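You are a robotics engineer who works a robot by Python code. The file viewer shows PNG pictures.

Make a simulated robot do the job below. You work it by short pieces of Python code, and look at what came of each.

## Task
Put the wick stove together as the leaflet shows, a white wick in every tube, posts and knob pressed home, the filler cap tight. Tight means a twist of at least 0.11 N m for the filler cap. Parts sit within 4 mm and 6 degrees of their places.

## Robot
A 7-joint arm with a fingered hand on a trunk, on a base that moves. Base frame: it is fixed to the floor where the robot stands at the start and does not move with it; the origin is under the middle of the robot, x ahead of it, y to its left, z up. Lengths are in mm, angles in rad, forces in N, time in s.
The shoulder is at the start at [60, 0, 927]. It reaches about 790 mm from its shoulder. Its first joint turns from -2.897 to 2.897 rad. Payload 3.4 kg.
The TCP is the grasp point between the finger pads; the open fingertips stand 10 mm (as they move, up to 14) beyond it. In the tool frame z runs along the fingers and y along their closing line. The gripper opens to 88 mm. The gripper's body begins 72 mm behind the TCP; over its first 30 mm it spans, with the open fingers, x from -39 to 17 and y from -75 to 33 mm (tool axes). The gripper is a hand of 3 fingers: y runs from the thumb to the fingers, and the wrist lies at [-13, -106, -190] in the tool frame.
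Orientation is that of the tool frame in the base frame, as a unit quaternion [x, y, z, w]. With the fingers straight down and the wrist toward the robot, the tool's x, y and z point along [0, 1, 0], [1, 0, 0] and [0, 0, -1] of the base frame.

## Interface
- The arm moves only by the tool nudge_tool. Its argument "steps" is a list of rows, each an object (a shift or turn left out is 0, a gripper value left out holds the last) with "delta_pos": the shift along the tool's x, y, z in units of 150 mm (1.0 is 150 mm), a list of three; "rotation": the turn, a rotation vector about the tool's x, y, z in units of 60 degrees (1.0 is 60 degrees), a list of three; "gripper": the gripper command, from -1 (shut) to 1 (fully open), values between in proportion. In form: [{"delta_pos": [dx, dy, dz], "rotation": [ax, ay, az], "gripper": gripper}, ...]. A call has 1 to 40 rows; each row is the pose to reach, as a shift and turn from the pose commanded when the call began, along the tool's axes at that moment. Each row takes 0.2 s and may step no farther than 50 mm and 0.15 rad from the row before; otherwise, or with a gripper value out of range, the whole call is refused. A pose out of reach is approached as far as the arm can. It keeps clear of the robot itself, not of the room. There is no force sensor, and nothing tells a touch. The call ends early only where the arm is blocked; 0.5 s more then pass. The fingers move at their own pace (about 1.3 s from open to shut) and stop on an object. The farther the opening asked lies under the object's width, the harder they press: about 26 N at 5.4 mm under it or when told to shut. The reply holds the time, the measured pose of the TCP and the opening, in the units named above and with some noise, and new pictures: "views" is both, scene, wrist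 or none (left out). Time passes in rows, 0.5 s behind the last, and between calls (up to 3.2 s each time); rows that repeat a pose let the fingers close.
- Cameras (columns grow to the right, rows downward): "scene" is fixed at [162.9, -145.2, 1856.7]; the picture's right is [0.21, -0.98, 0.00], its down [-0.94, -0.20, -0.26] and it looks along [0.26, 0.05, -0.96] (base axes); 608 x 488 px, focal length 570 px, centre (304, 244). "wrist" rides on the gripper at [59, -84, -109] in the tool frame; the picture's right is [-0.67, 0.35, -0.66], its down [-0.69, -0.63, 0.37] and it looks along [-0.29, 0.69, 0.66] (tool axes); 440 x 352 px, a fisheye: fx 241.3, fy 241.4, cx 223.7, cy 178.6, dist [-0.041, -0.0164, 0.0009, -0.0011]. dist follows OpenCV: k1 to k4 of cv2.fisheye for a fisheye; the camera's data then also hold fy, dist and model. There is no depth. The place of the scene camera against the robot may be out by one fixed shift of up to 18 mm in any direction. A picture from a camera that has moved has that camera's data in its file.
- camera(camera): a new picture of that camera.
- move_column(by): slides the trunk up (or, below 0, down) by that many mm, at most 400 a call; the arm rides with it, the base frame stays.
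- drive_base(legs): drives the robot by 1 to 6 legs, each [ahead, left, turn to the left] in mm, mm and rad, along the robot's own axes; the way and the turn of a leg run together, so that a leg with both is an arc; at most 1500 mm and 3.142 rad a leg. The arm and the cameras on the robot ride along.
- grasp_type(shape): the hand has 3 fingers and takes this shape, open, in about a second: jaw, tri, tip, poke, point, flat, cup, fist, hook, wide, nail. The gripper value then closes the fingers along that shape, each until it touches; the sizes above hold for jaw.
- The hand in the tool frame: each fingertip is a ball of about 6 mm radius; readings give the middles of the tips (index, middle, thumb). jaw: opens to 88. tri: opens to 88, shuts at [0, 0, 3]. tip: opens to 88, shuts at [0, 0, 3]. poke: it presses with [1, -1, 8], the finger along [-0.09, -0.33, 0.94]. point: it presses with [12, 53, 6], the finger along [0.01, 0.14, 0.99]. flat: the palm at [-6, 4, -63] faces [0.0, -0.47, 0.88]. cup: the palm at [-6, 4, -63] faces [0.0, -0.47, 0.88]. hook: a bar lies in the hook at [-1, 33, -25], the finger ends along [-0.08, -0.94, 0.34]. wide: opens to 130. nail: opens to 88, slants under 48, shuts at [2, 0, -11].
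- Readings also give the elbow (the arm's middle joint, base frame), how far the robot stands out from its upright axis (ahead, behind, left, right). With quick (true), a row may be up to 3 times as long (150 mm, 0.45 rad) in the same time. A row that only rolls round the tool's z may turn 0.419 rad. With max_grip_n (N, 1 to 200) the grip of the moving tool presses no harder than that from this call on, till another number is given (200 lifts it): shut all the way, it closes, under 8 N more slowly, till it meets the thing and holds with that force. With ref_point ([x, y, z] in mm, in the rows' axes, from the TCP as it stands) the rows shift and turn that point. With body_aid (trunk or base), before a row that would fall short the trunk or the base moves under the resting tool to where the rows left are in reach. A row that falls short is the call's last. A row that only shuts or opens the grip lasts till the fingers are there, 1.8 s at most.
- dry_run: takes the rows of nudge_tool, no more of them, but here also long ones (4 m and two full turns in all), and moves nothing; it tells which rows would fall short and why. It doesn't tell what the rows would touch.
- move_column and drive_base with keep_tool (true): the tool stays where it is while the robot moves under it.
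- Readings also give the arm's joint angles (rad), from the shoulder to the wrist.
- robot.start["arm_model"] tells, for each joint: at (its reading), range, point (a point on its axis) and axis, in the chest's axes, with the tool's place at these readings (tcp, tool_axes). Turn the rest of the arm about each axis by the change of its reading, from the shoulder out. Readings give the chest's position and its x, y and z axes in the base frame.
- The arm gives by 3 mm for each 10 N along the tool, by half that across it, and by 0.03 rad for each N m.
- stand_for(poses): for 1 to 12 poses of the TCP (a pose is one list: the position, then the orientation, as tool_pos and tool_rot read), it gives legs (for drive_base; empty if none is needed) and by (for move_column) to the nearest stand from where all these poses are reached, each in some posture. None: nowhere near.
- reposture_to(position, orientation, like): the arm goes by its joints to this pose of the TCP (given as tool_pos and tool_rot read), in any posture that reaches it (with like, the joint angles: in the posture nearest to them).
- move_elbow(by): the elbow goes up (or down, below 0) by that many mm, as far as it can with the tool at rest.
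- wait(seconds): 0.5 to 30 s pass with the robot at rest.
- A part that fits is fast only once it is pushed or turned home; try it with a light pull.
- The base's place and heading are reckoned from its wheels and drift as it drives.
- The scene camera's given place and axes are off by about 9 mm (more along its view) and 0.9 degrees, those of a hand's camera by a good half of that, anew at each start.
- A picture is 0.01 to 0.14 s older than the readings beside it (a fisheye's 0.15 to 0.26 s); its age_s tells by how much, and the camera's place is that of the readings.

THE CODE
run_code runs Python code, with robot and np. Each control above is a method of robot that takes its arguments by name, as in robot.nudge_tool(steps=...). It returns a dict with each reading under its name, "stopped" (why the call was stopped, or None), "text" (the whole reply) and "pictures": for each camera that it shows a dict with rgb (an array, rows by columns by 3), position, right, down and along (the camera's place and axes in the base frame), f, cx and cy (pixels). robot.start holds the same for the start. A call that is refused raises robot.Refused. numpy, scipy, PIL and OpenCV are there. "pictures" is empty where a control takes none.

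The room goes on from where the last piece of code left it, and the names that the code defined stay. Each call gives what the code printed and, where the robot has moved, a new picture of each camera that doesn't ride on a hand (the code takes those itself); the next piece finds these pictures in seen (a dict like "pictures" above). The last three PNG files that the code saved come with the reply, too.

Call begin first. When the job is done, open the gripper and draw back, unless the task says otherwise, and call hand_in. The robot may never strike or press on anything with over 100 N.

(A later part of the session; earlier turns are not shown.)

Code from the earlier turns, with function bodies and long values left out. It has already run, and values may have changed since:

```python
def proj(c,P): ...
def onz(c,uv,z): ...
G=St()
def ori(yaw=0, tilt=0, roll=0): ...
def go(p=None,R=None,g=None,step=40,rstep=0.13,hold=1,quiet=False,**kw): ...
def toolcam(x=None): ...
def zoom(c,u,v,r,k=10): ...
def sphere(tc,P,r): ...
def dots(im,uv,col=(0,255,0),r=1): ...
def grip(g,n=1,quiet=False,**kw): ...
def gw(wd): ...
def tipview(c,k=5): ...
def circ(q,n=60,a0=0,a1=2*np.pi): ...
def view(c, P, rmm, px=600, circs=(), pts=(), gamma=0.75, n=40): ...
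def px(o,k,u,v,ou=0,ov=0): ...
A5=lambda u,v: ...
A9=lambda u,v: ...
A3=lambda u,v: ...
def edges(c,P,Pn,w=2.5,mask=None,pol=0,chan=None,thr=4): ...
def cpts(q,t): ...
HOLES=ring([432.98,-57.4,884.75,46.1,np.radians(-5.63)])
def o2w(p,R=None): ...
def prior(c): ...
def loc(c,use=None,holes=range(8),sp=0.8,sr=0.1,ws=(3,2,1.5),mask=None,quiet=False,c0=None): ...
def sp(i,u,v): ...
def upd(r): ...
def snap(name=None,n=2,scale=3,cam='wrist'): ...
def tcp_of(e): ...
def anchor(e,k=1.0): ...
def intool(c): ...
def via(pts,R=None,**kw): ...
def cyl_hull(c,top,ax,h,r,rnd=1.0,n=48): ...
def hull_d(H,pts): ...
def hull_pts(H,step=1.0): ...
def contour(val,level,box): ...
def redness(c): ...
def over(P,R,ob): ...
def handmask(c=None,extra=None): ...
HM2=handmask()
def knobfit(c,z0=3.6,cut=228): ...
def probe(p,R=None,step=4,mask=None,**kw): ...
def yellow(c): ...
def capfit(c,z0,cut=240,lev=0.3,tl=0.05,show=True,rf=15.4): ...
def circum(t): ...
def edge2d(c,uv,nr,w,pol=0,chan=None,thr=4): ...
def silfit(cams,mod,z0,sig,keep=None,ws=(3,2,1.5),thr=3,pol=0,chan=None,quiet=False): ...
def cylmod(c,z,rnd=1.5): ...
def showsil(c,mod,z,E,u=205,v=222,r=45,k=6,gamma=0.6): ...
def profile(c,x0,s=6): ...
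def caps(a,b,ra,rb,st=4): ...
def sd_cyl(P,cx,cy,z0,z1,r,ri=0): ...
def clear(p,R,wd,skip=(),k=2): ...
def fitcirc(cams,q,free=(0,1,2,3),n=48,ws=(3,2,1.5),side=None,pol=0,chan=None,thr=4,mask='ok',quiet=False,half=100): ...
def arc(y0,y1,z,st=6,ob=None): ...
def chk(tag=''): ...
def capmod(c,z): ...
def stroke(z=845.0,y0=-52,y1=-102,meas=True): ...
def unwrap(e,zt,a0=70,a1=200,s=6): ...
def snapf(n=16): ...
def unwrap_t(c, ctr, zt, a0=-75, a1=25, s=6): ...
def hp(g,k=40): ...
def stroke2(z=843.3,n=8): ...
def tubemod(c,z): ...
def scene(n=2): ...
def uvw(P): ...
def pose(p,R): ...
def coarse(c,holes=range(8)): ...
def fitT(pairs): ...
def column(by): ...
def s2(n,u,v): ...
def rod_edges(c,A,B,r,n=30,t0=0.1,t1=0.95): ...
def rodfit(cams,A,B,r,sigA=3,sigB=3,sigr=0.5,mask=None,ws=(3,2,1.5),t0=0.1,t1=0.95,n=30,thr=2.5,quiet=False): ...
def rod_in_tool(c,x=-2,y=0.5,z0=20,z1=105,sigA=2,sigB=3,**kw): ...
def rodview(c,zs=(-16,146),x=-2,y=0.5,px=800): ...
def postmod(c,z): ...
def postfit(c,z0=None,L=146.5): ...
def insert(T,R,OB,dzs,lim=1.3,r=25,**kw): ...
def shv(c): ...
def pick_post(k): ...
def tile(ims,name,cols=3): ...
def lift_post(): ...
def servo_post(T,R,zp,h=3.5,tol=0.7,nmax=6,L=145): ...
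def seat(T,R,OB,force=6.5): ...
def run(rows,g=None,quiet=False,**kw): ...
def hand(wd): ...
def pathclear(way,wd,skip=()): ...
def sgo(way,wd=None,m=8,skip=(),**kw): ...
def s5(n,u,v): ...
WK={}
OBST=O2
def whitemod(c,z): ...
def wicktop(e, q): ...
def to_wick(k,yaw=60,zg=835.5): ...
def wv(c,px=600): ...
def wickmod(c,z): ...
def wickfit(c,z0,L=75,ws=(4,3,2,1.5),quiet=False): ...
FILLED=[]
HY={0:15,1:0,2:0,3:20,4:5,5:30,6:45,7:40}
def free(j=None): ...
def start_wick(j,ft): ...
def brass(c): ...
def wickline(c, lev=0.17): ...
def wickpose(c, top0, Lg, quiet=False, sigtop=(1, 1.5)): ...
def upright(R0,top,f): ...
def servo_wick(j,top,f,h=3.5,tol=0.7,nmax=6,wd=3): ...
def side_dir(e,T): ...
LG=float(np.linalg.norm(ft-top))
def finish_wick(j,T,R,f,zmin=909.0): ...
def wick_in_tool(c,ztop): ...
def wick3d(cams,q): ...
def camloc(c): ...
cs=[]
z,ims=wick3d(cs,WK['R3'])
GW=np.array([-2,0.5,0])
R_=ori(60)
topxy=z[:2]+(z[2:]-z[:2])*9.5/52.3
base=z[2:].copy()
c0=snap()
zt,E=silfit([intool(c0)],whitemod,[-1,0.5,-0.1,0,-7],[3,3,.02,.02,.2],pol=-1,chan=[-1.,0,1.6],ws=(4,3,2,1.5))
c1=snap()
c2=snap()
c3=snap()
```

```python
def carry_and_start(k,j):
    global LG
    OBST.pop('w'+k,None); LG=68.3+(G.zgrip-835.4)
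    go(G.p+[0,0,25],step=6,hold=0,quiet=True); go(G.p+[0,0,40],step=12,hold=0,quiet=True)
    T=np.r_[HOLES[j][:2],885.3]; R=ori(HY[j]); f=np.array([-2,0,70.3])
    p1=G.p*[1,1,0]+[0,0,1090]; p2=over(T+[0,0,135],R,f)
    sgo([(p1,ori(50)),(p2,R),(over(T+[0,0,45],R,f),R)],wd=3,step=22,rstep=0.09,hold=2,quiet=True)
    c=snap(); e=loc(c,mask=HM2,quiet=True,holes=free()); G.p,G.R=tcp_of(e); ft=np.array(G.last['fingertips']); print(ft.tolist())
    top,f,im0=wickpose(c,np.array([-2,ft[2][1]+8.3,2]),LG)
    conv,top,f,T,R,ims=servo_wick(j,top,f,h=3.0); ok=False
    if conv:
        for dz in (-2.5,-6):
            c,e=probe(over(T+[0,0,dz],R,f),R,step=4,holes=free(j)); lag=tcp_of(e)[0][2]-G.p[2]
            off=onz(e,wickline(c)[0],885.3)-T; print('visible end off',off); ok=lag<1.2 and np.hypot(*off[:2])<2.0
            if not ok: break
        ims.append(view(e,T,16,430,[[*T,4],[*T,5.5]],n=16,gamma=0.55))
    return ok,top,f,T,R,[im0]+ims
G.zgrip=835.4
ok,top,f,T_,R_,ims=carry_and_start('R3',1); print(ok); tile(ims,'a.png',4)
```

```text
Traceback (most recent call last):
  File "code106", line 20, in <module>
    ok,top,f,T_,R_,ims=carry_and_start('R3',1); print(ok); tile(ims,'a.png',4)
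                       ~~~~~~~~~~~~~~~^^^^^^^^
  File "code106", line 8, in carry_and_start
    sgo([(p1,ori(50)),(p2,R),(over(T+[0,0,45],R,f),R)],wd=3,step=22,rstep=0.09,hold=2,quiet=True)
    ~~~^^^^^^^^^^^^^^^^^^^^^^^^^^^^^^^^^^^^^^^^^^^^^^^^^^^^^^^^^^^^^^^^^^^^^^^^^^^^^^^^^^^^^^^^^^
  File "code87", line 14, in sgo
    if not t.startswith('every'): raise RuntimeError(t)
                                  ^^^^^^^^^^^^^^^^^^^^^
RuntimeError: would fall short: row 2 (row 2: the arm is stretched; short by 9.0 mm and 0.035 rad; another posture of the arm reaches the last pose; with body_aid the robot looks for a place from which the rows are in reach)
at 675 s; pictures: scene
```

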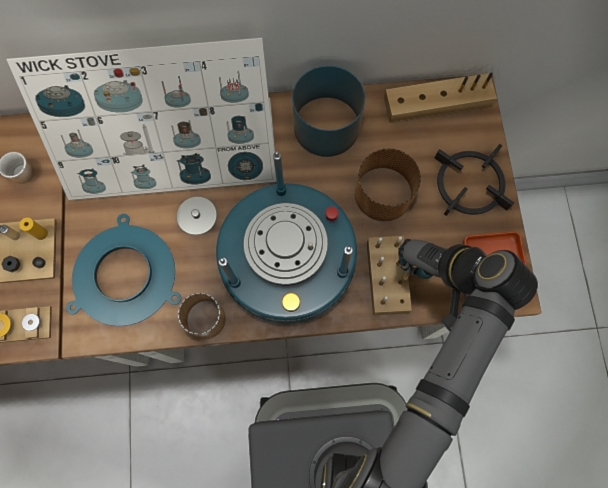

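```python
column(60)
def lift_out():
    go(G.p+[0,0,25],step=6,hold=0,quiet=True); go(G.p+[0,0,40],step=12,hold=0,quiet=True)
def carry_and_start(k,j):
    global LG
    OBST.pop('w'+k,None); LG=68.3+(G.zgrip-835.4)
    T=np.r_[HOLES[j][:2],885.3]; R=ori(HY[j]); f=np.array([-2,0,70.3])
    p1=G.p*[1,1,0]+[0,0,1088]; p2=over(T+[0,0,132],R,f)
    sgo([(p1,ori(50)),(p2,R),(over(T+[0,0,45],R,f),R)],wd=3,step=22,rstep=0.09,hold=2,quiet=True)
    c=snap(); e=loc(c,mask=HM2,quiet=True,holes=free()); G.p,G.R=tcp_of(e); ft=np.array(G.last['fingertips']); print(ft.tolist())
    top,f,im0=wickpose(c,np.array([-2,ft[2][1]+8.3,2]),LG)
    conv,top,f,T,R,ims=servo_wick(j,top,f,h=3.0); ok=False
    if conv:
        for dz in (-2.5,-6):
            c,e=probe(over(T+[0,0,dz],R,f),R,step=4,holes=free(j)); lag=tcp_of(e)[0][2]-G.p[2]
            off=onz(e,wickline(c)[0],885.3)-T; print('visible end off',off); ok=lag<1.2 and np.hypot(*off[:2])<2.0
            if not ok: break
        ims.append(view(e,T,16,430,[[*T,4],[*T,5.5]],n=16,gamma=0.55))
    return ok,top,f,T,R,[im0]+ims
ok,top,f,T_,R_,ims=carry_and_start('R3',1); print(ok); tile(ims,'a.png',4)
```

```text
chest [-5.2, -266.6, 867.0] q [0.209, 0.0, -0.438, 1.758, 0.663, 1.323, -1.548]
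[[4.9, 2.2, 3.1], [-10.1, 4.3, 4.0], [0.5, -5.1, 2.1]]
wick top [-2.68  2.73  2.  ] foot [ 2.55 -3.27 69.83] coarse [ 2.27 -2.78 69.9 ] n 45
top [-3.42  2.26] foot [ 1.23 -4.04 69.85] err [-0.89 -0.65  9.41]
top [-3.47  2.87] foot [ 1.6  -4.14 69.75] err [-0.84  0.37  2.13]
top [-3.79  3.05] foot [ 1.52 -4.1  69.72] err [ 0.21 -0.26  2.82]
cmd [460.18 -89.2  952.52] vis-cmd [0.29 0.68 0.05] read-cmd [ 0.75  1.71 -1.  ] rot [-0.18  0.06 -0.15] w 0.0
visible end off [-0.31  1.12  0.  ]
cmd [460.18 -89.2  949.02] vis-cmd [ 0.54 -0.31  0.12] read-cmd [ 0.07 -0.4   0.9 ] rot [-0.15  0.1  -0.12] w 0.0
visible end off [-0.91  0.73  0.  ]
True
at 687 s; pictures: scene, a.png
```

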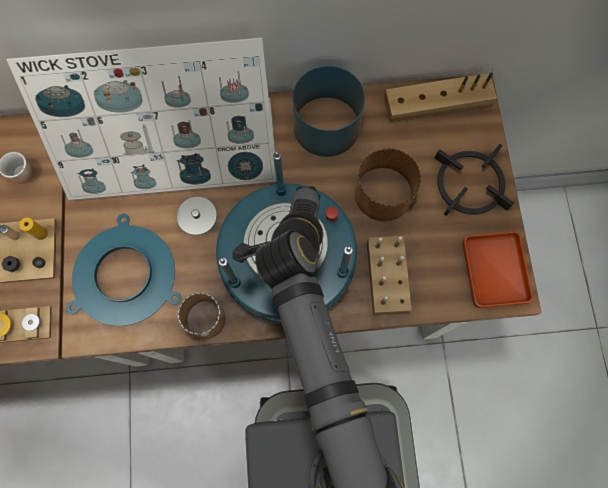

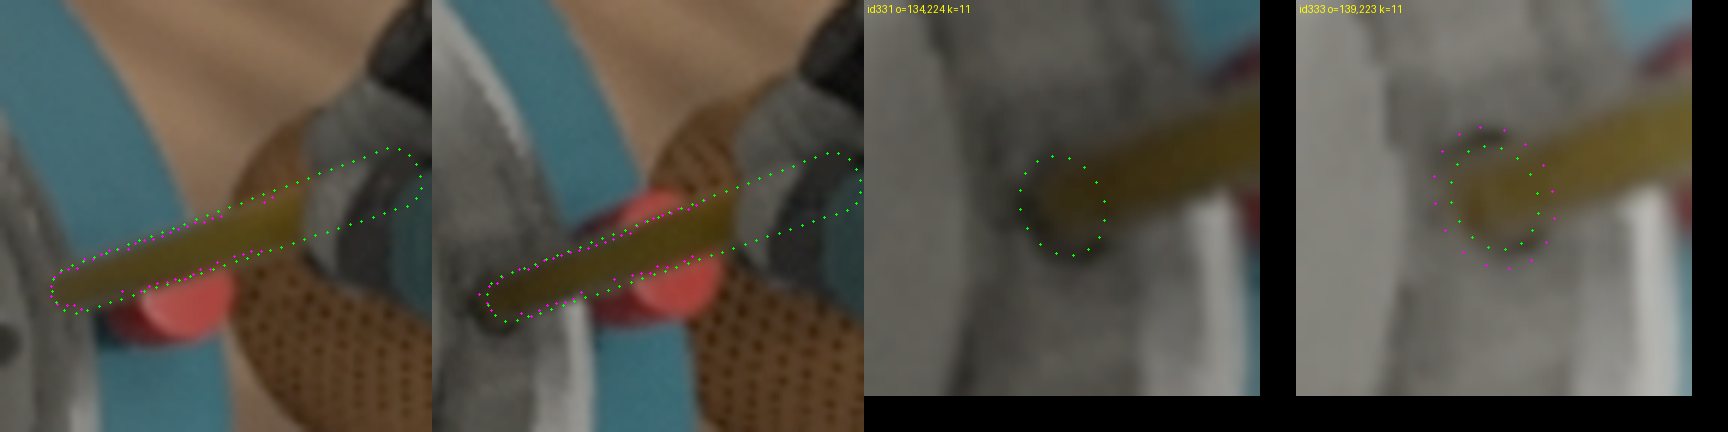

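```python
def finish_wick(j,T,R,f,top):
    # lower as far as the fingers stay clear, release, rise
    zt=over(T,R,f)[2]; d=zt-908.5
    while clear(over(T-[0,0,d],R,f),R,15,('s1','s2'),1)[0][0]<2.5 and d>22: d-=1
    print('depth',d,clear(over(T-[0,0,d],R,f),R,15,('s1','s2'),2))
    go(over(T+[0,0,-15],R,f),R,step=5,hold=0,quiet=True)
    c,e=probe(over(T+[0,0,-d],R,f),R,step=6,holes=free(j))
    grip(gw(16),n=3,quiet=True,max_grip_n=200); c=snap(n=1); ims=[wv(c,430)]
    go(G.p+[0,0,12],step=4,hold=1,quiet=True); go(G.p+[0,0,28],step=12,hold=3,quiet=True); c=snap(); FILLED.append(j); e=loc(c,mask=HM2,holes=free(),quiet=True); G.p,G.R=tcp_of(e)
    ims.append(view(e,T+[0,0,12],30,440,[[T[0],T[1],z,3.5] for z in (885.3,907.5)],n=12)); OBST['h%d'%j]=(T[0],T[1],885,909,3.6)
    return ims
def pick_wick(k,yaw=60,zg=835.5):
    R=ori(yaw); q=WK[k]; tg=over([q[0],q[1],0],R,GW)
    sgo([(G.p*[1,1,0]+[0,0,1035],G.R),(tg+[0,0,1035],ori(50)),(tg+[0,0,900],R)],wd=22,hold=0,quiet=True)
    grip(gw(22),n=1,quiet=True,max_grip_n=200)
    sgo([(tg+[0,0,868],R)],step=20,hold=3,quiet=True,m=4)
    c=snap(); e=camloc(c); anchor(e,0.9)
    md=lambda c,z:cyl_hull(c,np.array([z[0],z[1],842.3]),[0,0,-1],25,3.5,1.0)
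    z,E=silfit([e],md,q[:2],[2,2],pol=-1,chan=[-1.,0,1.6],ws=(5,4,3,2,1.5),thr=2,quiet=True); print('wick',z-q[:2]); tg=over([z[0],z[1],0],R,GW)
    go(tg+[0,0,zg],R,step=12,hold=3,quiet=True); zs=[]
    for i in range(3):
        c=snap(); zs.append(tcp_of(camloc(c))[0][2]); za=0.5*(np.mean(zs)+zg)
        zt,E=silfit([intool(c)],whitemod,[-2,0.5,0,0,za-842.6],[3,3,.01,.01,.2],pol=-1,chan=[-1.,0,1.6],ws=(4,3,2,1.5),thr=2)
        if np.linalg.norm(zt[:2]-GW[:2])<1.2: break
        go(G.p+G.R.apply(np.r_[(zt[:2]-GW[:2])*0.8,0]),hold=2,quiet=True)
    G.zgrip=za; ims=[showsil(intool(c),whitemod,zt,E[0],195,225,35,6,0.75)]
    if np.linalg.norm(zt[:2]-GW[:2])>2: raise RuntimeError('wick not centred')
    grip(-1,n=8,max_grip_n=3); ft=np.array(G.last['fingertips'])
    go(G.p+[0,0,15],step=5,hold=2,quiet=True); c=snap(); ims.append(wv(c,430))
    return ims
ims=finish_wick(1,T_,R_,f,top)
ims+=pick_wick('L4'); tile(ims,'a.png',4)
```

```text
depth 46.51810821158915 [(4.0, 'thumb', 'boss'), (9.5, 'thumb', 'h2')]
cmd [460.18 -89.2  908.5 ] vis-cmd [ 0.14 -0.24  0.51] read-cmd [ 1.58 -1.19 -0.08] rot [-0.19  0.08 -0.08] w 0.0
anchor [ 0.92 -2.19 -0.58] [-0.07 -0.22  0.33]
wick [1.08 0.95]
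sil [-2.54  0.96 -0.    0.01 -7.43] n 48 med 0.41
w 0.0 tips [[4.5, 0.8, 2.4], [-8.9, 4.8, 4.2], [-0.2, -7.7, 3.1]] err [0.1  1.25 0.12]
at 704 s; pictures: scene, a.png
```

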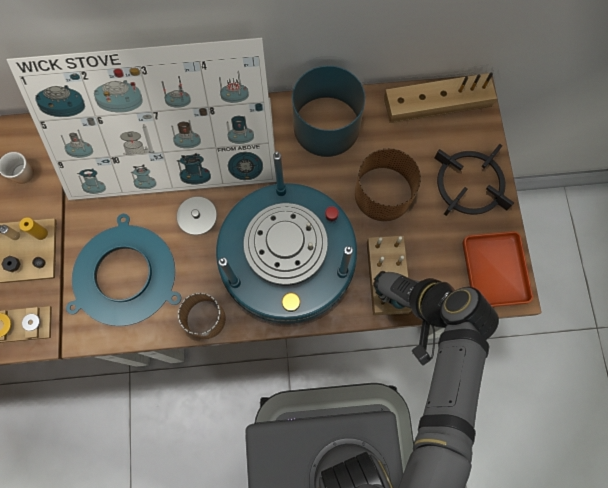

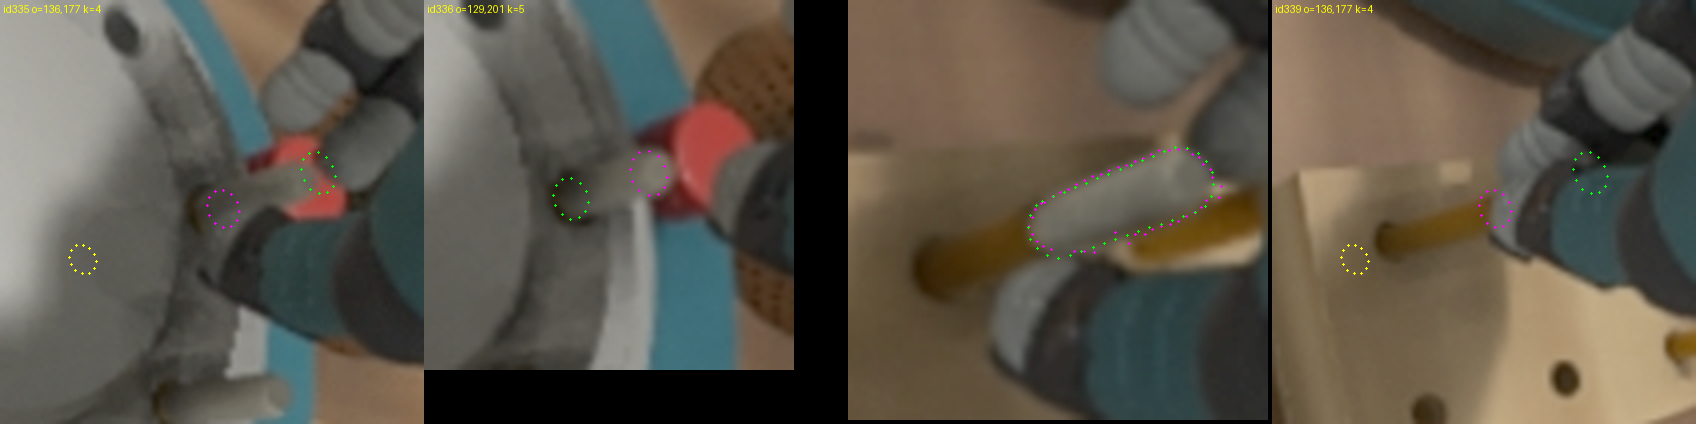

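```python
lift_out(); ok,top,f,T_,R_,ims=carry_and_start('L4',3); print(ok); tile(ims,'a.png',4)
```

```text
[[4.5, 0.8, 2.4], [-8.9, 4.8, 4.2], [0.6, -6.3, 2.0]]
wick top [-2.77  0.99  2.  ] foot [-1.45 -2.4  69.95] coarse [-1.03 -0.86 69.98] n 41
top [-3.5   0.47] foot [-1.28 -0.92 70.  ] err [ 1.76  1.86 11.18]
top [-4.31 -0.5 ] foot [-1.39 -1.63 69.98] err [-0.49  0.69  2.48]
top [-4.22 -0.11] foot [-0.43 -2.92 69.89] err [-2.42 -0.48  1.71]
top [-4.31  0.33] foot [-1.42 -2.09 69.95] err [ 1.26 -1.25  2.69]
top [-4.62  0.35] foot [-1.84 -1.38 69.97] err [ 1.2  -0.62  3.1 ]
top [-4.43  1.31] foot [-2.84 -2.   69.95] err [ 0.24 -1.05  3.57]
False
at 717 s; pictures: scene, a.png
```

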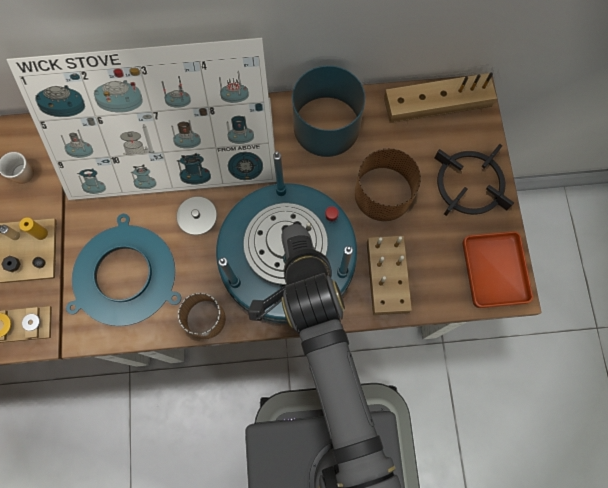

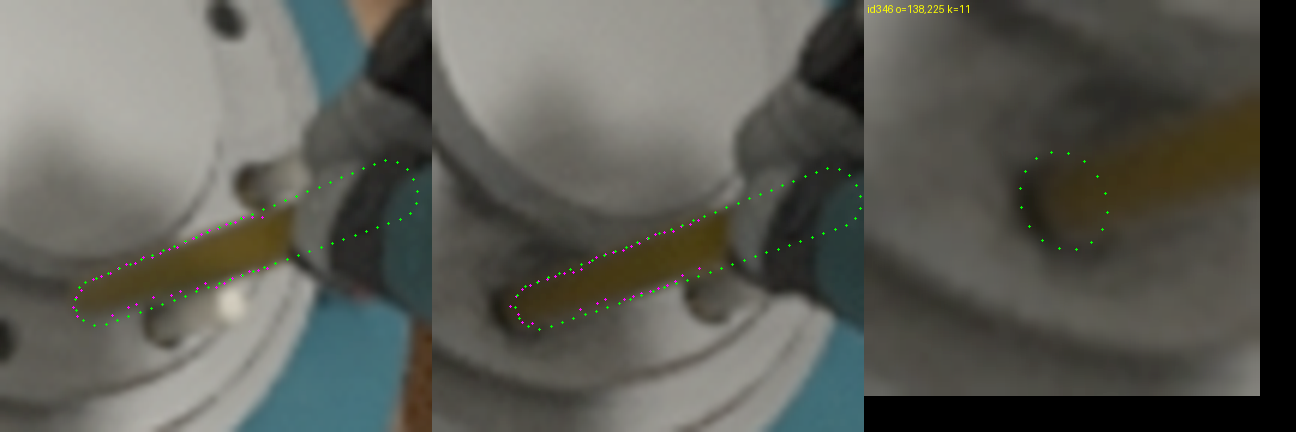

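```python
def enter(j,T,R,f):
    for dz in (-2.5,-6):
        c,e=probe(over(T+[0,0,dz],R,f),R,step=4,holes=free(j)); lag=tcp_of(e)[0][2]-G.p[2]
        off=onz(e,wickline(c)[0],885.3)-T; print('visible end off',off); ok=lag<1.2 and np.hypot(*off[:2])<2.0
        if not ok: break
    return ok,view(e,T,16,430,[[*T,4],[*T,5.5]],n=16,gamma=0.55)
def servo_wick(j,top0,f,h=3.5,tol=0.9,nmax=6,wd=3):
    top=top0; T=np.r_[HOLES[j][:2],885.3]; R=upright(ori(HY[j]),top,f); conv=False
    sgo([(over(T+[0,0,20],R,f),R)],wd=wd,m=4,quiet=True,step=25,rstep=0.08,hold=0)
    for i in range(nmax):
        go(over(T+[0,0,h if i else 10],R,f),R,step=8,hold=2,quiet=True); c=snap(n=3); e=loc(c,mask=HM2,quiet=True,holes=free(j)); G.p,G.R=tcp_of(e)
        top,f,im=wickpose(c,top0,LG,quiet=True); err=G.p+G.R.apply(f)-T; print('top',top[:2],'foot',f,'err',err)
        if i and np.hypot(*err[:2])<tol+0.15*max(0,i-2): conv=True; break
        if i==0 and np.degrees((upright(R,top,f)*R.inv()).magnitude())>2.5: R=upright(ori(HY[j]),top,f)
    return conv,top,f,T,R,[im,view(e,T,16,430,[[*T,4]],n=16)]
f=(f+np.array([-1.84,-1.38,69.97]))/2
go(over(T_+[0,0,2.5],R_,f),R_,quiet=True)
ok,im=enter(3,T_,R_,f); ims=[im]; print(ok)
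if ok:
    ims+=finish_wick(3,T_,R_,f,top); ims+=pick_wick('L3')
tile(ims,'a.png',3)
```

```text
cmd [394.39 -83.79 952.7 ] vis-cmd [-0.53 -0.01  0.06] read-cmd [ 1.02 -0.51  0.22] rot [ 0.05  0.3  -0.02] w 0.0
visible end off [-0.48  0.3   0.  ]
cmd [394.39 -83.79 949.2 ] vis-cmd [-0.17  0.15 -0.33] read-cmd [ 1.51 -0.4   0.22] rot [0.02 0.35 0.03] w 0.0
visible end off [-0.72  0.18  0.  ]
True
depth 46.700093770180956 [(4.6, 'fing', 'boss'), (12.4, 'fing', 'h2')]
cmd [394.39 -83.79 908.5 ] vis-cmd [-0.7  -0.14  0.03] read-cmd [-0.28 -0.52 -0.58] rot [-0.01  0.31 -0.01] w 0.0
anchor [ 0.61 -2.3   0.89] [-0.46 -0.2  -0.17]
wick [1.05 0.15]
sil [-2.02  0.56 -0.    0.01 -7.21] n 51 med 0.31
w 0.1 tips [[4.8, 1.5, 2.6], [-9.2, 2.9, 4.8], [1.4, -7.9, 3.3]] err [1.7  0.89 0.42]
at 736 s; pictures: scene, a.png
```

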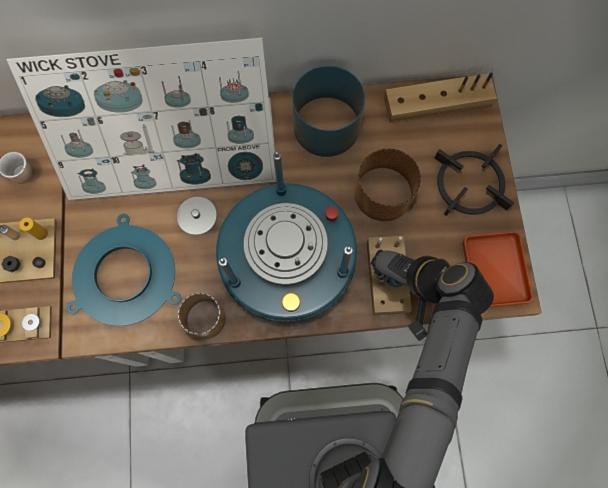

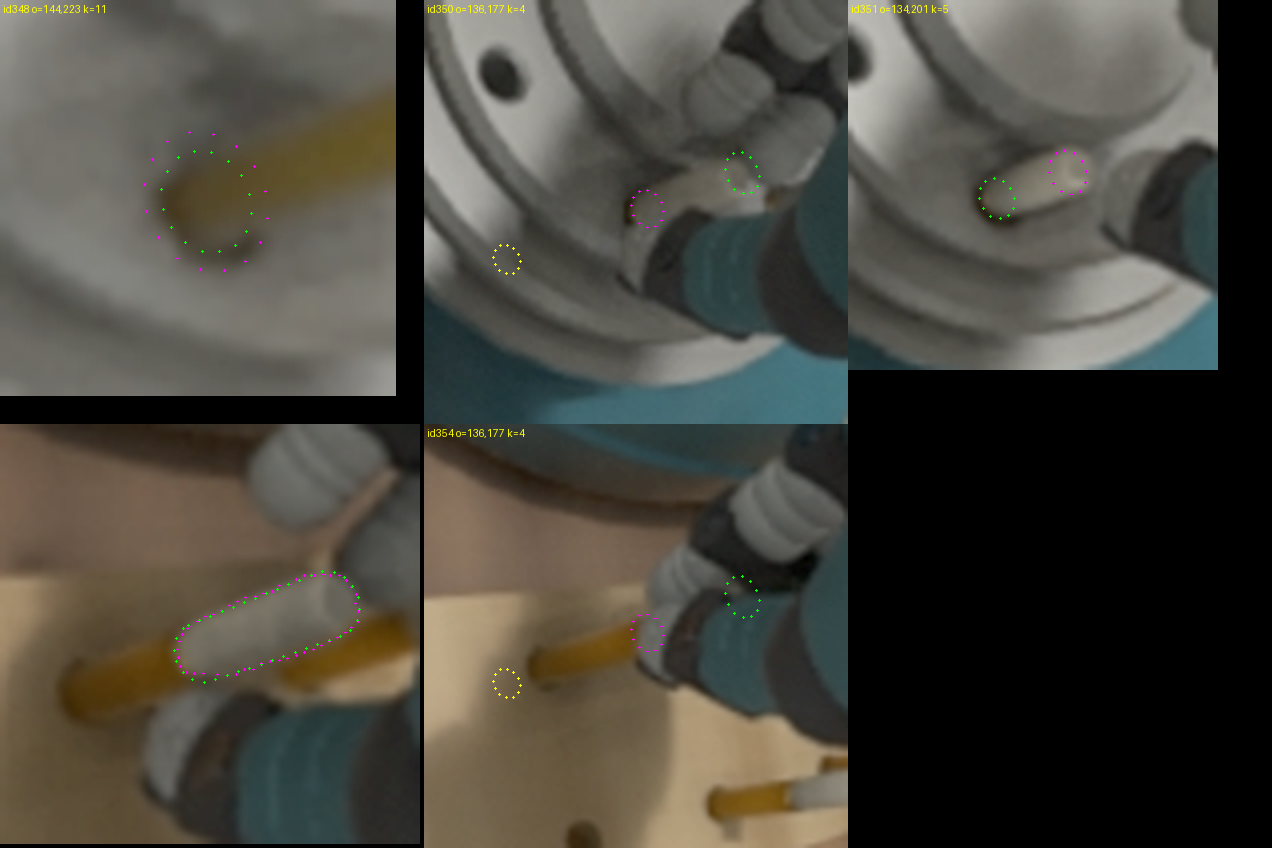

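```python
def cycle(k,j,knext):
    lift_out(); ok,top,f,T,R,ims=carry_and_start(k,j); print('entered',ok); G.st=(top,f,T,R); ims=ims[1:]
    if ok:
        ims+=finish_wick(j,T,R,f,top); tile(ims,'a.png',4)
        if knext: ims+=pick_wick(knext)
    tile(ims,'a.png',4); return ok
cycle('L3',5,'R2')
```

```text
[[5.6, -0.1, 3.3], [-9.2, 2.9, 4.8], [1.4, -7.9, 3.3]]
wick top [-2.88 -1.    2.  ] foot [-0.59  2.77 70.11] coarse [-0.49  2.12 70.22] n 40
top [-2.85 -0.66] foot [-0.2   1.79 70.16] err [-1.2  -0.21  7.26]
top [-3.18 -0.94] foot [ 0.54  1.76 70.1 ] err [-1.18  1.    3.63]
top [-3.02 -0.89] foot [ 0.44  1.47 70.13] err [-0.33  0.54  2.58]
cmd [404.87 -18.9  952.88] vis-cmd [ 0.29 -0.53  0.02] read-cmd [ 1.14 -0.89  0.74] rot [0.01 0.04 0.1 ] w 0.1
visible end off [-0.64 -0.18  0.  ]
cmd [404.87 -18.9  949.38] vis-cmd [ 0.8  -0.83  0.07] read-cmd [ 1.85 -1.89 -0.26] rot [ 0.02 -0.05  0.09] w 0.1
visible end off [-1.14 -0.63  0.  ]
entered True
depth 46.87749940126605 [(5.2, 'fing', 'boss'), (15.5, 'thumb', 'boss')]
cmd [404.87 -18.9  908.5 ] vis-cmd [-0.73 -0.35  0.88] read-cmd [-0.86 -1.01  1.12] rot [-0.03 -0.07  0.15] w 0.1
anchor [ 0.05 -3.37  0.72] [-0.15  0.07 -0.14]
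wick [0.79 0.98]
sil [-2.43  0.88 -0.    0.01 -7.19] n 52 med 0.38
w 0.0 tips [[5.1, 4.4, 4.0], [-10.9, 4.9, 4.4], [0.7, -5.8, 1.9]] err [1.83 1.95 0.22]
at 766 s; pictures: scene, a.png
```

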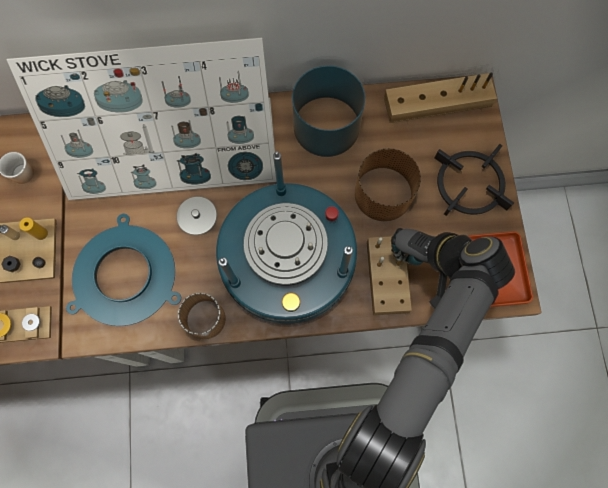

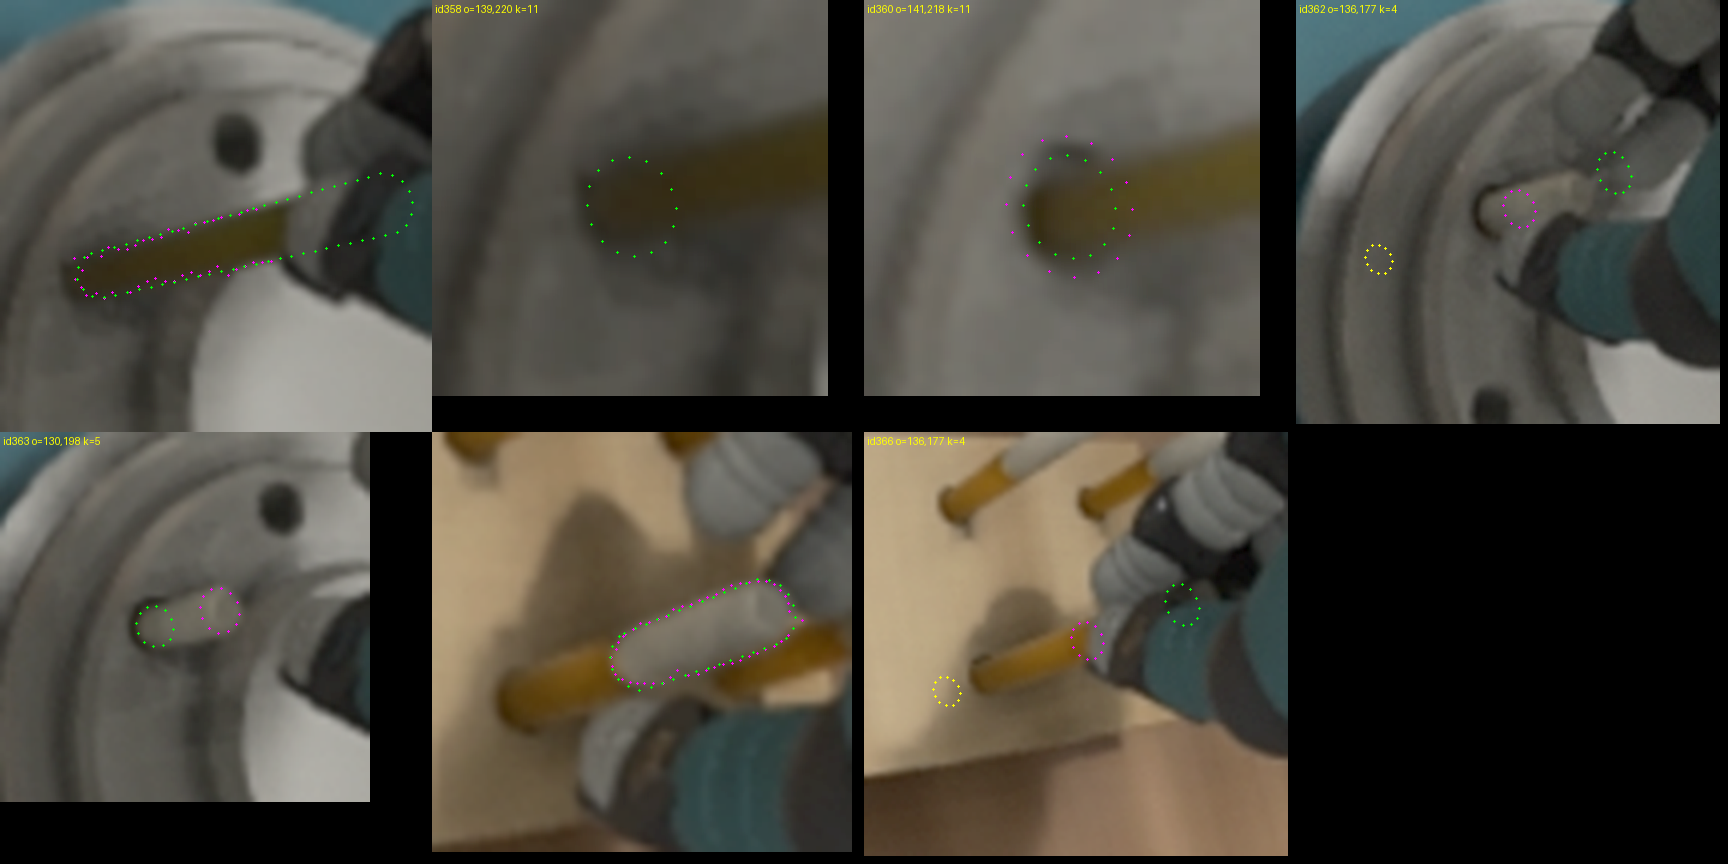

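```python
cycle('R2',4,'L2')
```

```text
[[4.9, 3.4, 4.2], [-10.9, 4.9, 4.4], [1.5, -5.8, 1.9]]
wick top [-2.5   1.89  2.  ] foot [-0.84 -5.73 69.84] coarse [-1.56 -4.19 69.95] n 50
top [-2.73  1.9 ] foot [-1.4  -4.45 69.97] err [ 1.08 -1.38  9.52]
top [-2.8   2.12] foot [-1.57 -4.34 69.97] err [-0.26  0.17  2.67]
cmd [383.34 -49.92 952.75] vis-cmd [ 0.4  -0.25 -0.39] read-cmd [ 1.16 -1.57 -0.03] rot [ 0.09 -0.29  0.03] w 0.0
visible end off [0.48 0.19 0.  ]
cmd [383.34 -49.92 949.25] vis-cmd [ 0.2  -0.16 -0.41] read-cmd [ 0.64  0.22 -0.73] rot [ 0.05 -0.33 -0.04] w 0.0
visible end off [ 0.57 -0.04  0.  ]
entered True
depth 46.75476438923067 [(5.9, 'fing', 'boss'), (12.2, 'fing', 'h5')]
cmd [383.34 -49.92 908.5 ] vis-cmd [-0.48  0.47 -0.76] read-cmd [ 0.64  0.42 -0.18] rot [ 0.03 -0.28  0.1 ] w 0.0
anchor [-0.66 -1.25  1.22] [-0.33  0.1   0.15]
wick [0.49 0.45]
sil [-2.8   1.46 -0.    0.01 -5.97] n 49 med 0.35
sil [-2.76  1.44 -0.    0.01 -6.03] n 46 med 0.34
sil [-1.98 -0.29 -0.    0.01 -6.56] n 48 med 0.41
w 0.1 tips [[5.3, 6.6, 3.8], [-9.4, 6.6, 3.6], [-0.3, -5.9, 2.5]] err [1.81 2.4  0.12]
at 798 s; pictures: scene, a.png
```

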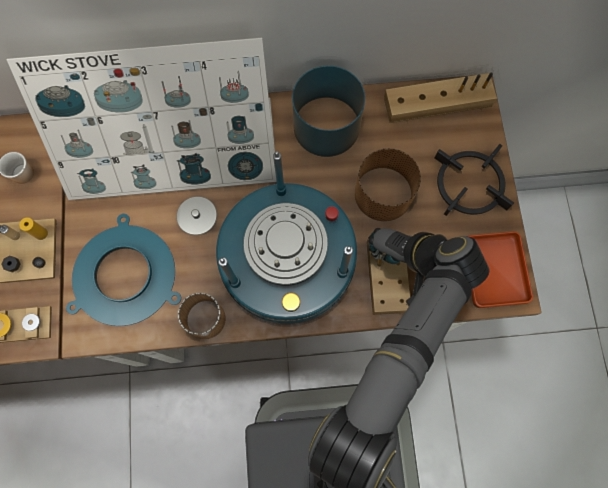

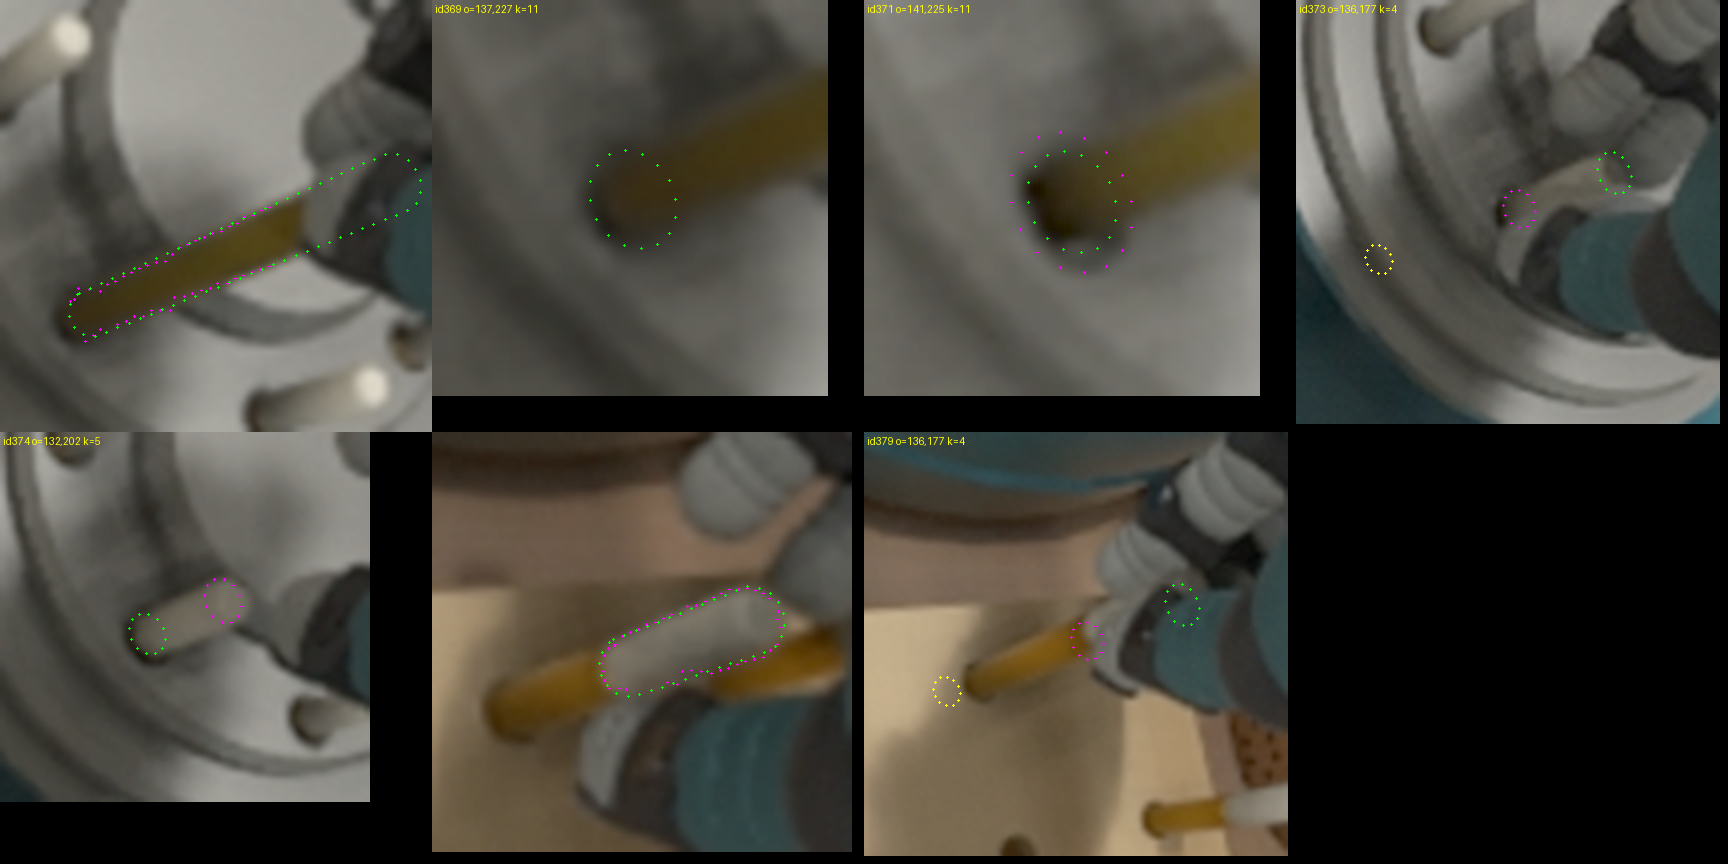

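```python
cycle('L2',6,'R1')
```

```text
[[5.4, 6.7, 4.0], [-9.4, 6.6, 3.6], [-0.8, -5.5, 3.1]]
wick top [-2.04  3.15  2.  ] foot [-4.32 -2.36 70.66] coarse [-5.28 -1.14 70.73] n 49
top [-2.48  2.9 ] foot [-5.36  0.92 70.83] err [3.55 0.5  8.59]
top [-2.47  2.95] foot [-6.66  3.65 70.79] err [2.94 1.63 3.32]
top [-2.45  2.99] foot [-5.27  1.2  70.84] err [-2.9  -0.82  2.39]
top [-2.46  2.95] foot [-5.54  1.59 70.84] err [-0.35 -0.3   2.94]
cmd [433.11 -12.27 953.73] vis-cmd [1.01 0.62 0.52] read-cmd [ 1.52  0.74 -0.41] rot [ 0.1  -0.38 -0.21] w 0.1
visible end off [-0.28  0.39  0.  ]
cmd [433.11 -12.27 950.23] vis-cmd [0.38 0.41 0.71] read-cmd [ 1.93 -0.15 -0.21] rot [ 0.04 -0.35 -0.21] w 0.1
visible end off [-0.96 -0.02  0.  ]
entered True
depth 47.73099393118332 [(5.3, 'thumb', 'boss'), (7.9, 'thumb', 'h5')]
cmd [433.11 -12.27 908.5 ] vis-cmd [1.02 0.79 0.14] read-cmd [ 2.83  0.25 -0.18] rot [ 0.08 -0.39 -0.18] w 0.1
anchor [ 1.76 -2.21  1.37] [-0.19  0.06  0.27]
wick [1.04 0.8 ]
sil [-2.41  0.84 -0.01  0.01 -7.32] n 50 med 0.28
w 0.0 tips [[6.5, 2.4, 3.9], [-8.9, 3.8, 2.0], [-0.6, -6.1, 2.5]] err [ 0.38  1.69 -0.08]
at 830 s; pictures: scene, a.png
```

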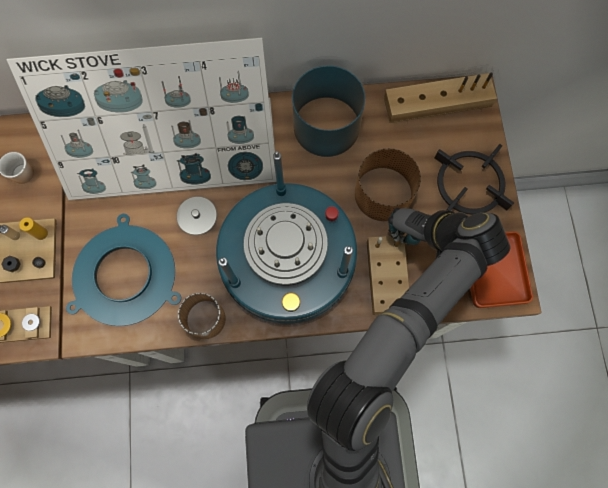

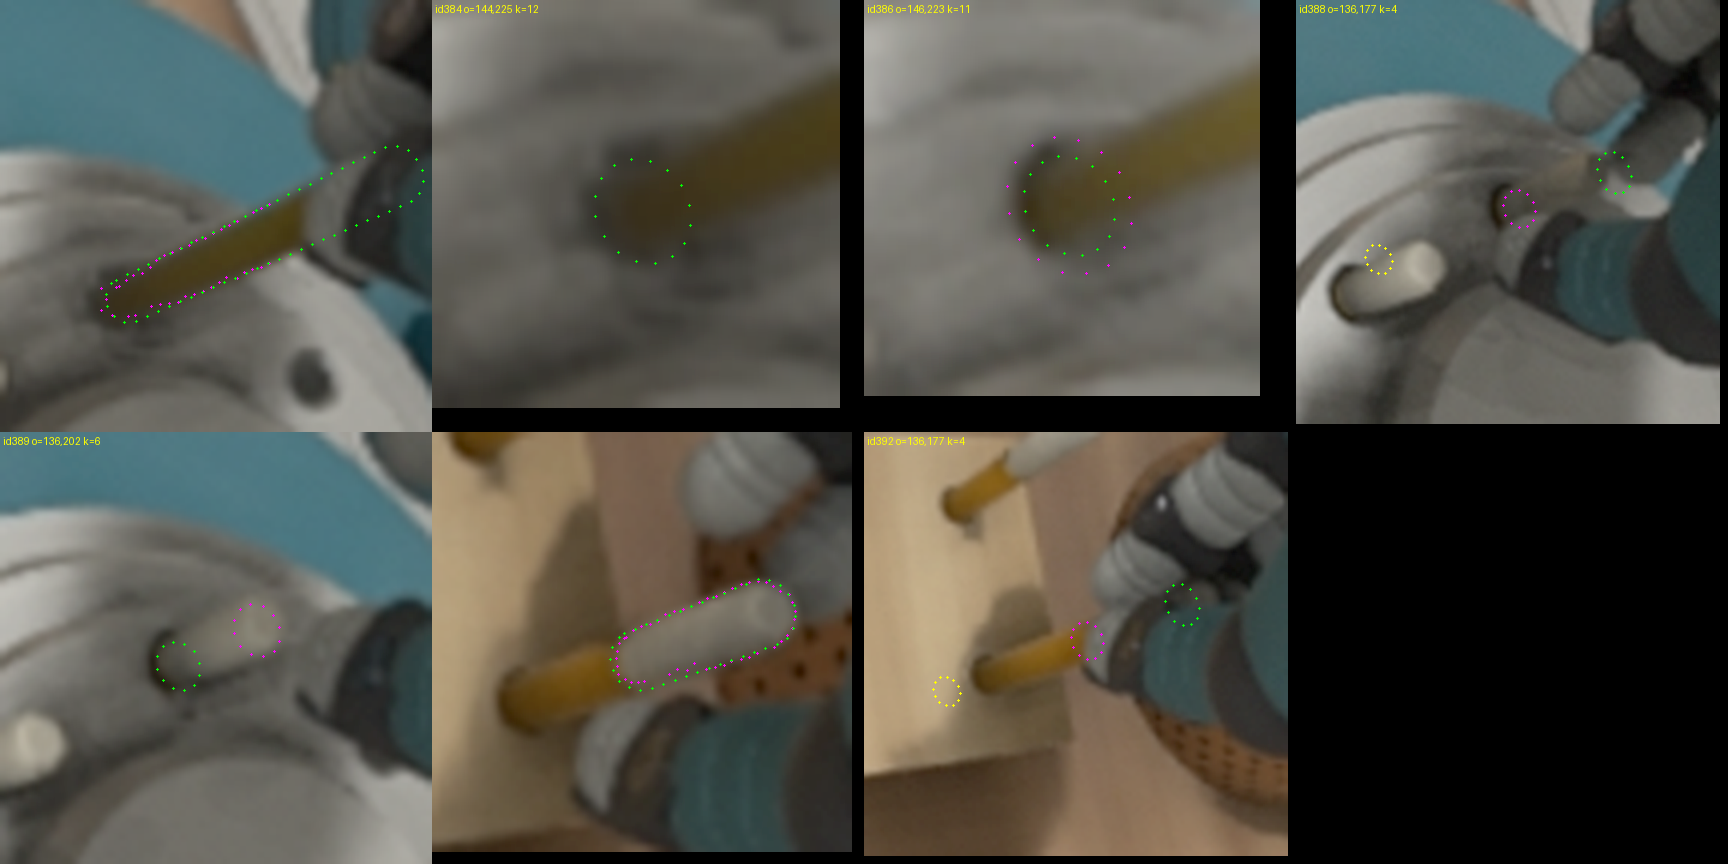

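```python
cycle('R1',7,'L1')
```

```text
[[6.1, 3.0, 2.8], [-8.9, 3.8, 2.0], [-0.6, -6.1, 2.5]]
wick top [-2.89  1.62  2.  ] foot [-3.61 -2.43 70.02] coarse [-4.09 -2.01 69.98] n 47
top [-3.17  1.86] foot [-4.89 -0.74 70.08] err [1.88 0.17 8.29]
top [-3.29  1.65] foot [-3.85 -2.24 70.03] err [-0.39 -0.72  2.07]
cmd [465.14 -27.01 952.88] vis-cmd [-0.69  0.13  1.32] read-cmd [ 0.64 -0.03  1.24] rot [ 0.27  0.18 -0.17] w 0.0
visible end off [-1.02 -0.89  0.  ]
entered False
at 842 s; pictures: scene, a.png
```

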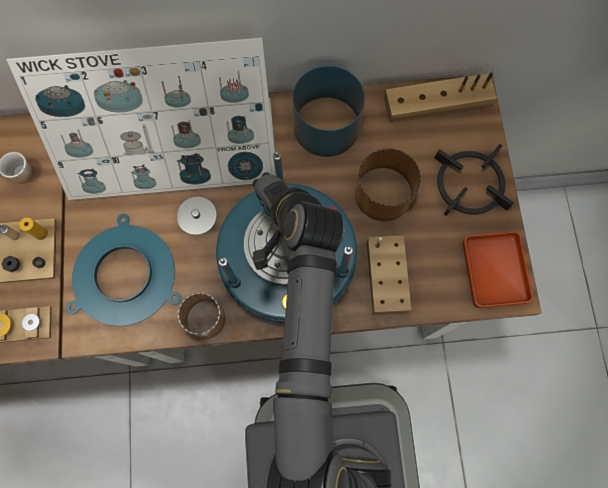

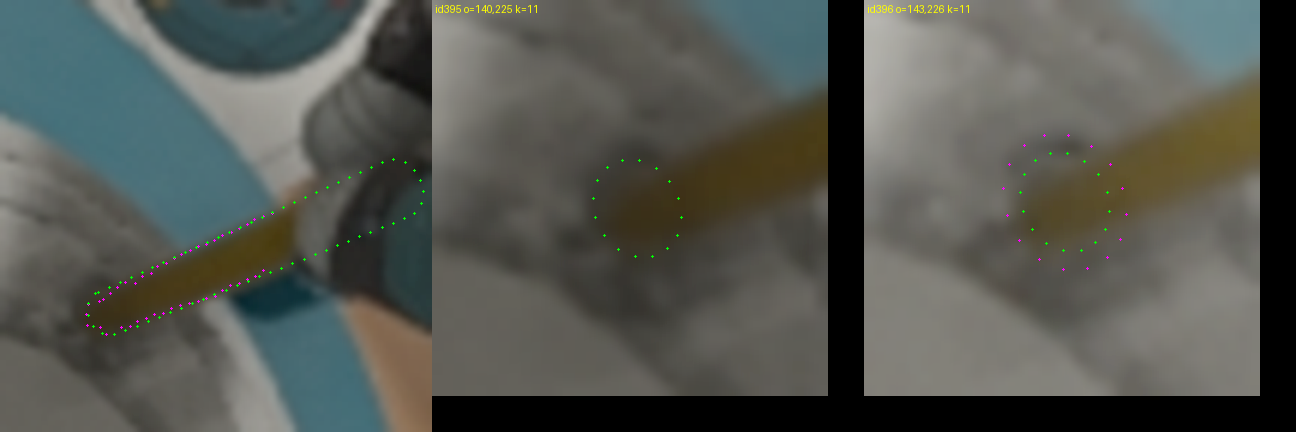

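```python
top,f,T,R=G.st
c=snap(); im0=view(loc(c,mask=HM2,quiet=True,holes=free(7)),T,16,500,[[*T,4],[*T,5.5]],n=16,gamma=0.55)
go(G.p+[0,0,7],step=4,hold=2,quiet=True)
c=snap(); e=loc(c,mask=HM2,quiet=True,holes=free(7)); print(tcp_of(e)[0]-G.p)
t2,f2,im=wickpose(c,top,LG)
tile([im0,im,view(e,T,16,500,[[*T,4],[*T,5.5]],n=16,gamma=0.55)],'a.png',3)
```

```text
[-0.3   0.26 -1.05]
wick top [-3.35  2.15  2.  ] foot [-3.02 -4.35 69.84] coarse [-3.69 -3.33 69.96] n 51
at 843 s; pictures: scene, a.png
```

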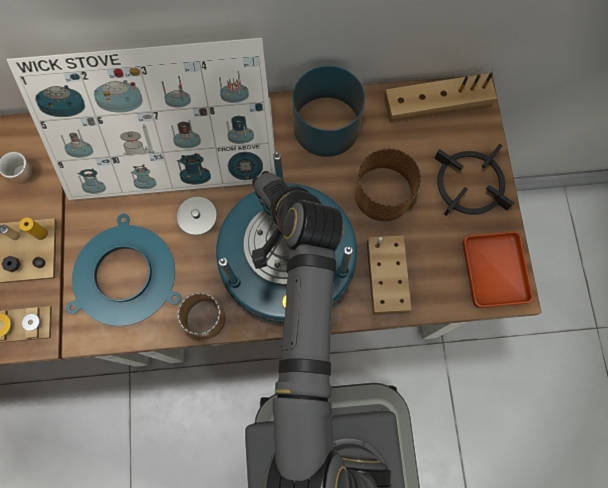

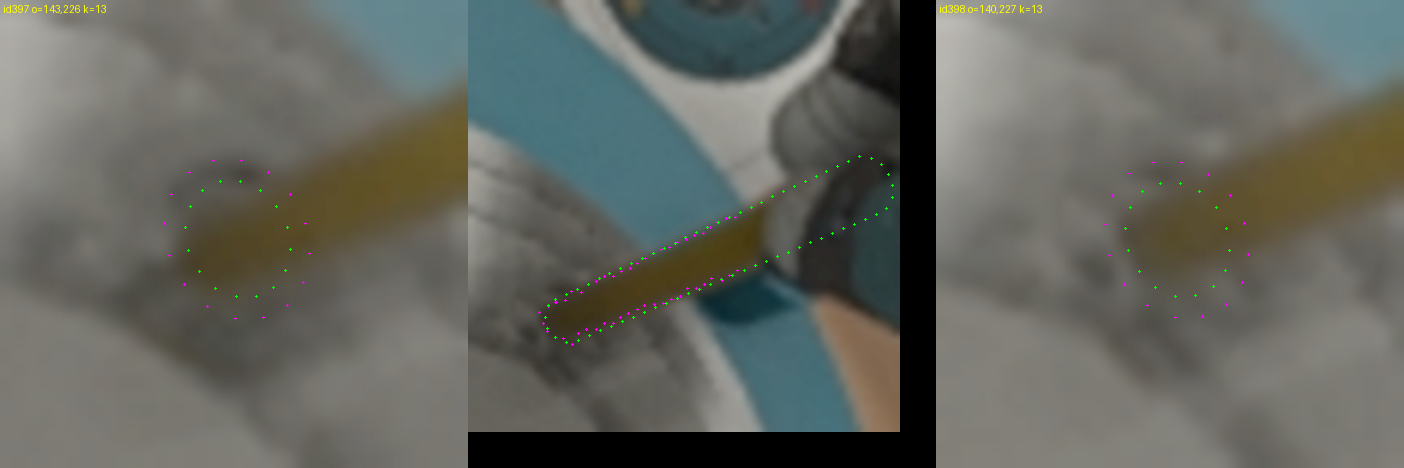

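```python
print(top,f,T,HOLES[7],HY)
conv,top,f,T,R,ims=servo_wick(7,t2,f2,h=3.0,tol=0.7)
print(conv); tile(ims,'a.png',3)
```

```text
[-3.29  1.65  2.  ] [-3.85 -2.24 70.03] [468.62 -28.16 885.3 ] [468.62 -28.16 884.75] {0: 15, 1: 0, 2: 0, 3: 20, 4: 5, 5: 30, 6: 45, 7: 40}
top [-3.27  2.61] foot [-3.72 -3.15 69.9 ] err [ 0.45  0.29 10.2 ]
top [-3.54  2.47] foot [-4.16 -2.28 69.98] err [0.45 0.6  3.97]
top [-3.37  2.76] foot [-4.24 -2.54 69.93] err [0.38 0.06 2.55]
True
at 846 s; pictures: scene, a.png
```

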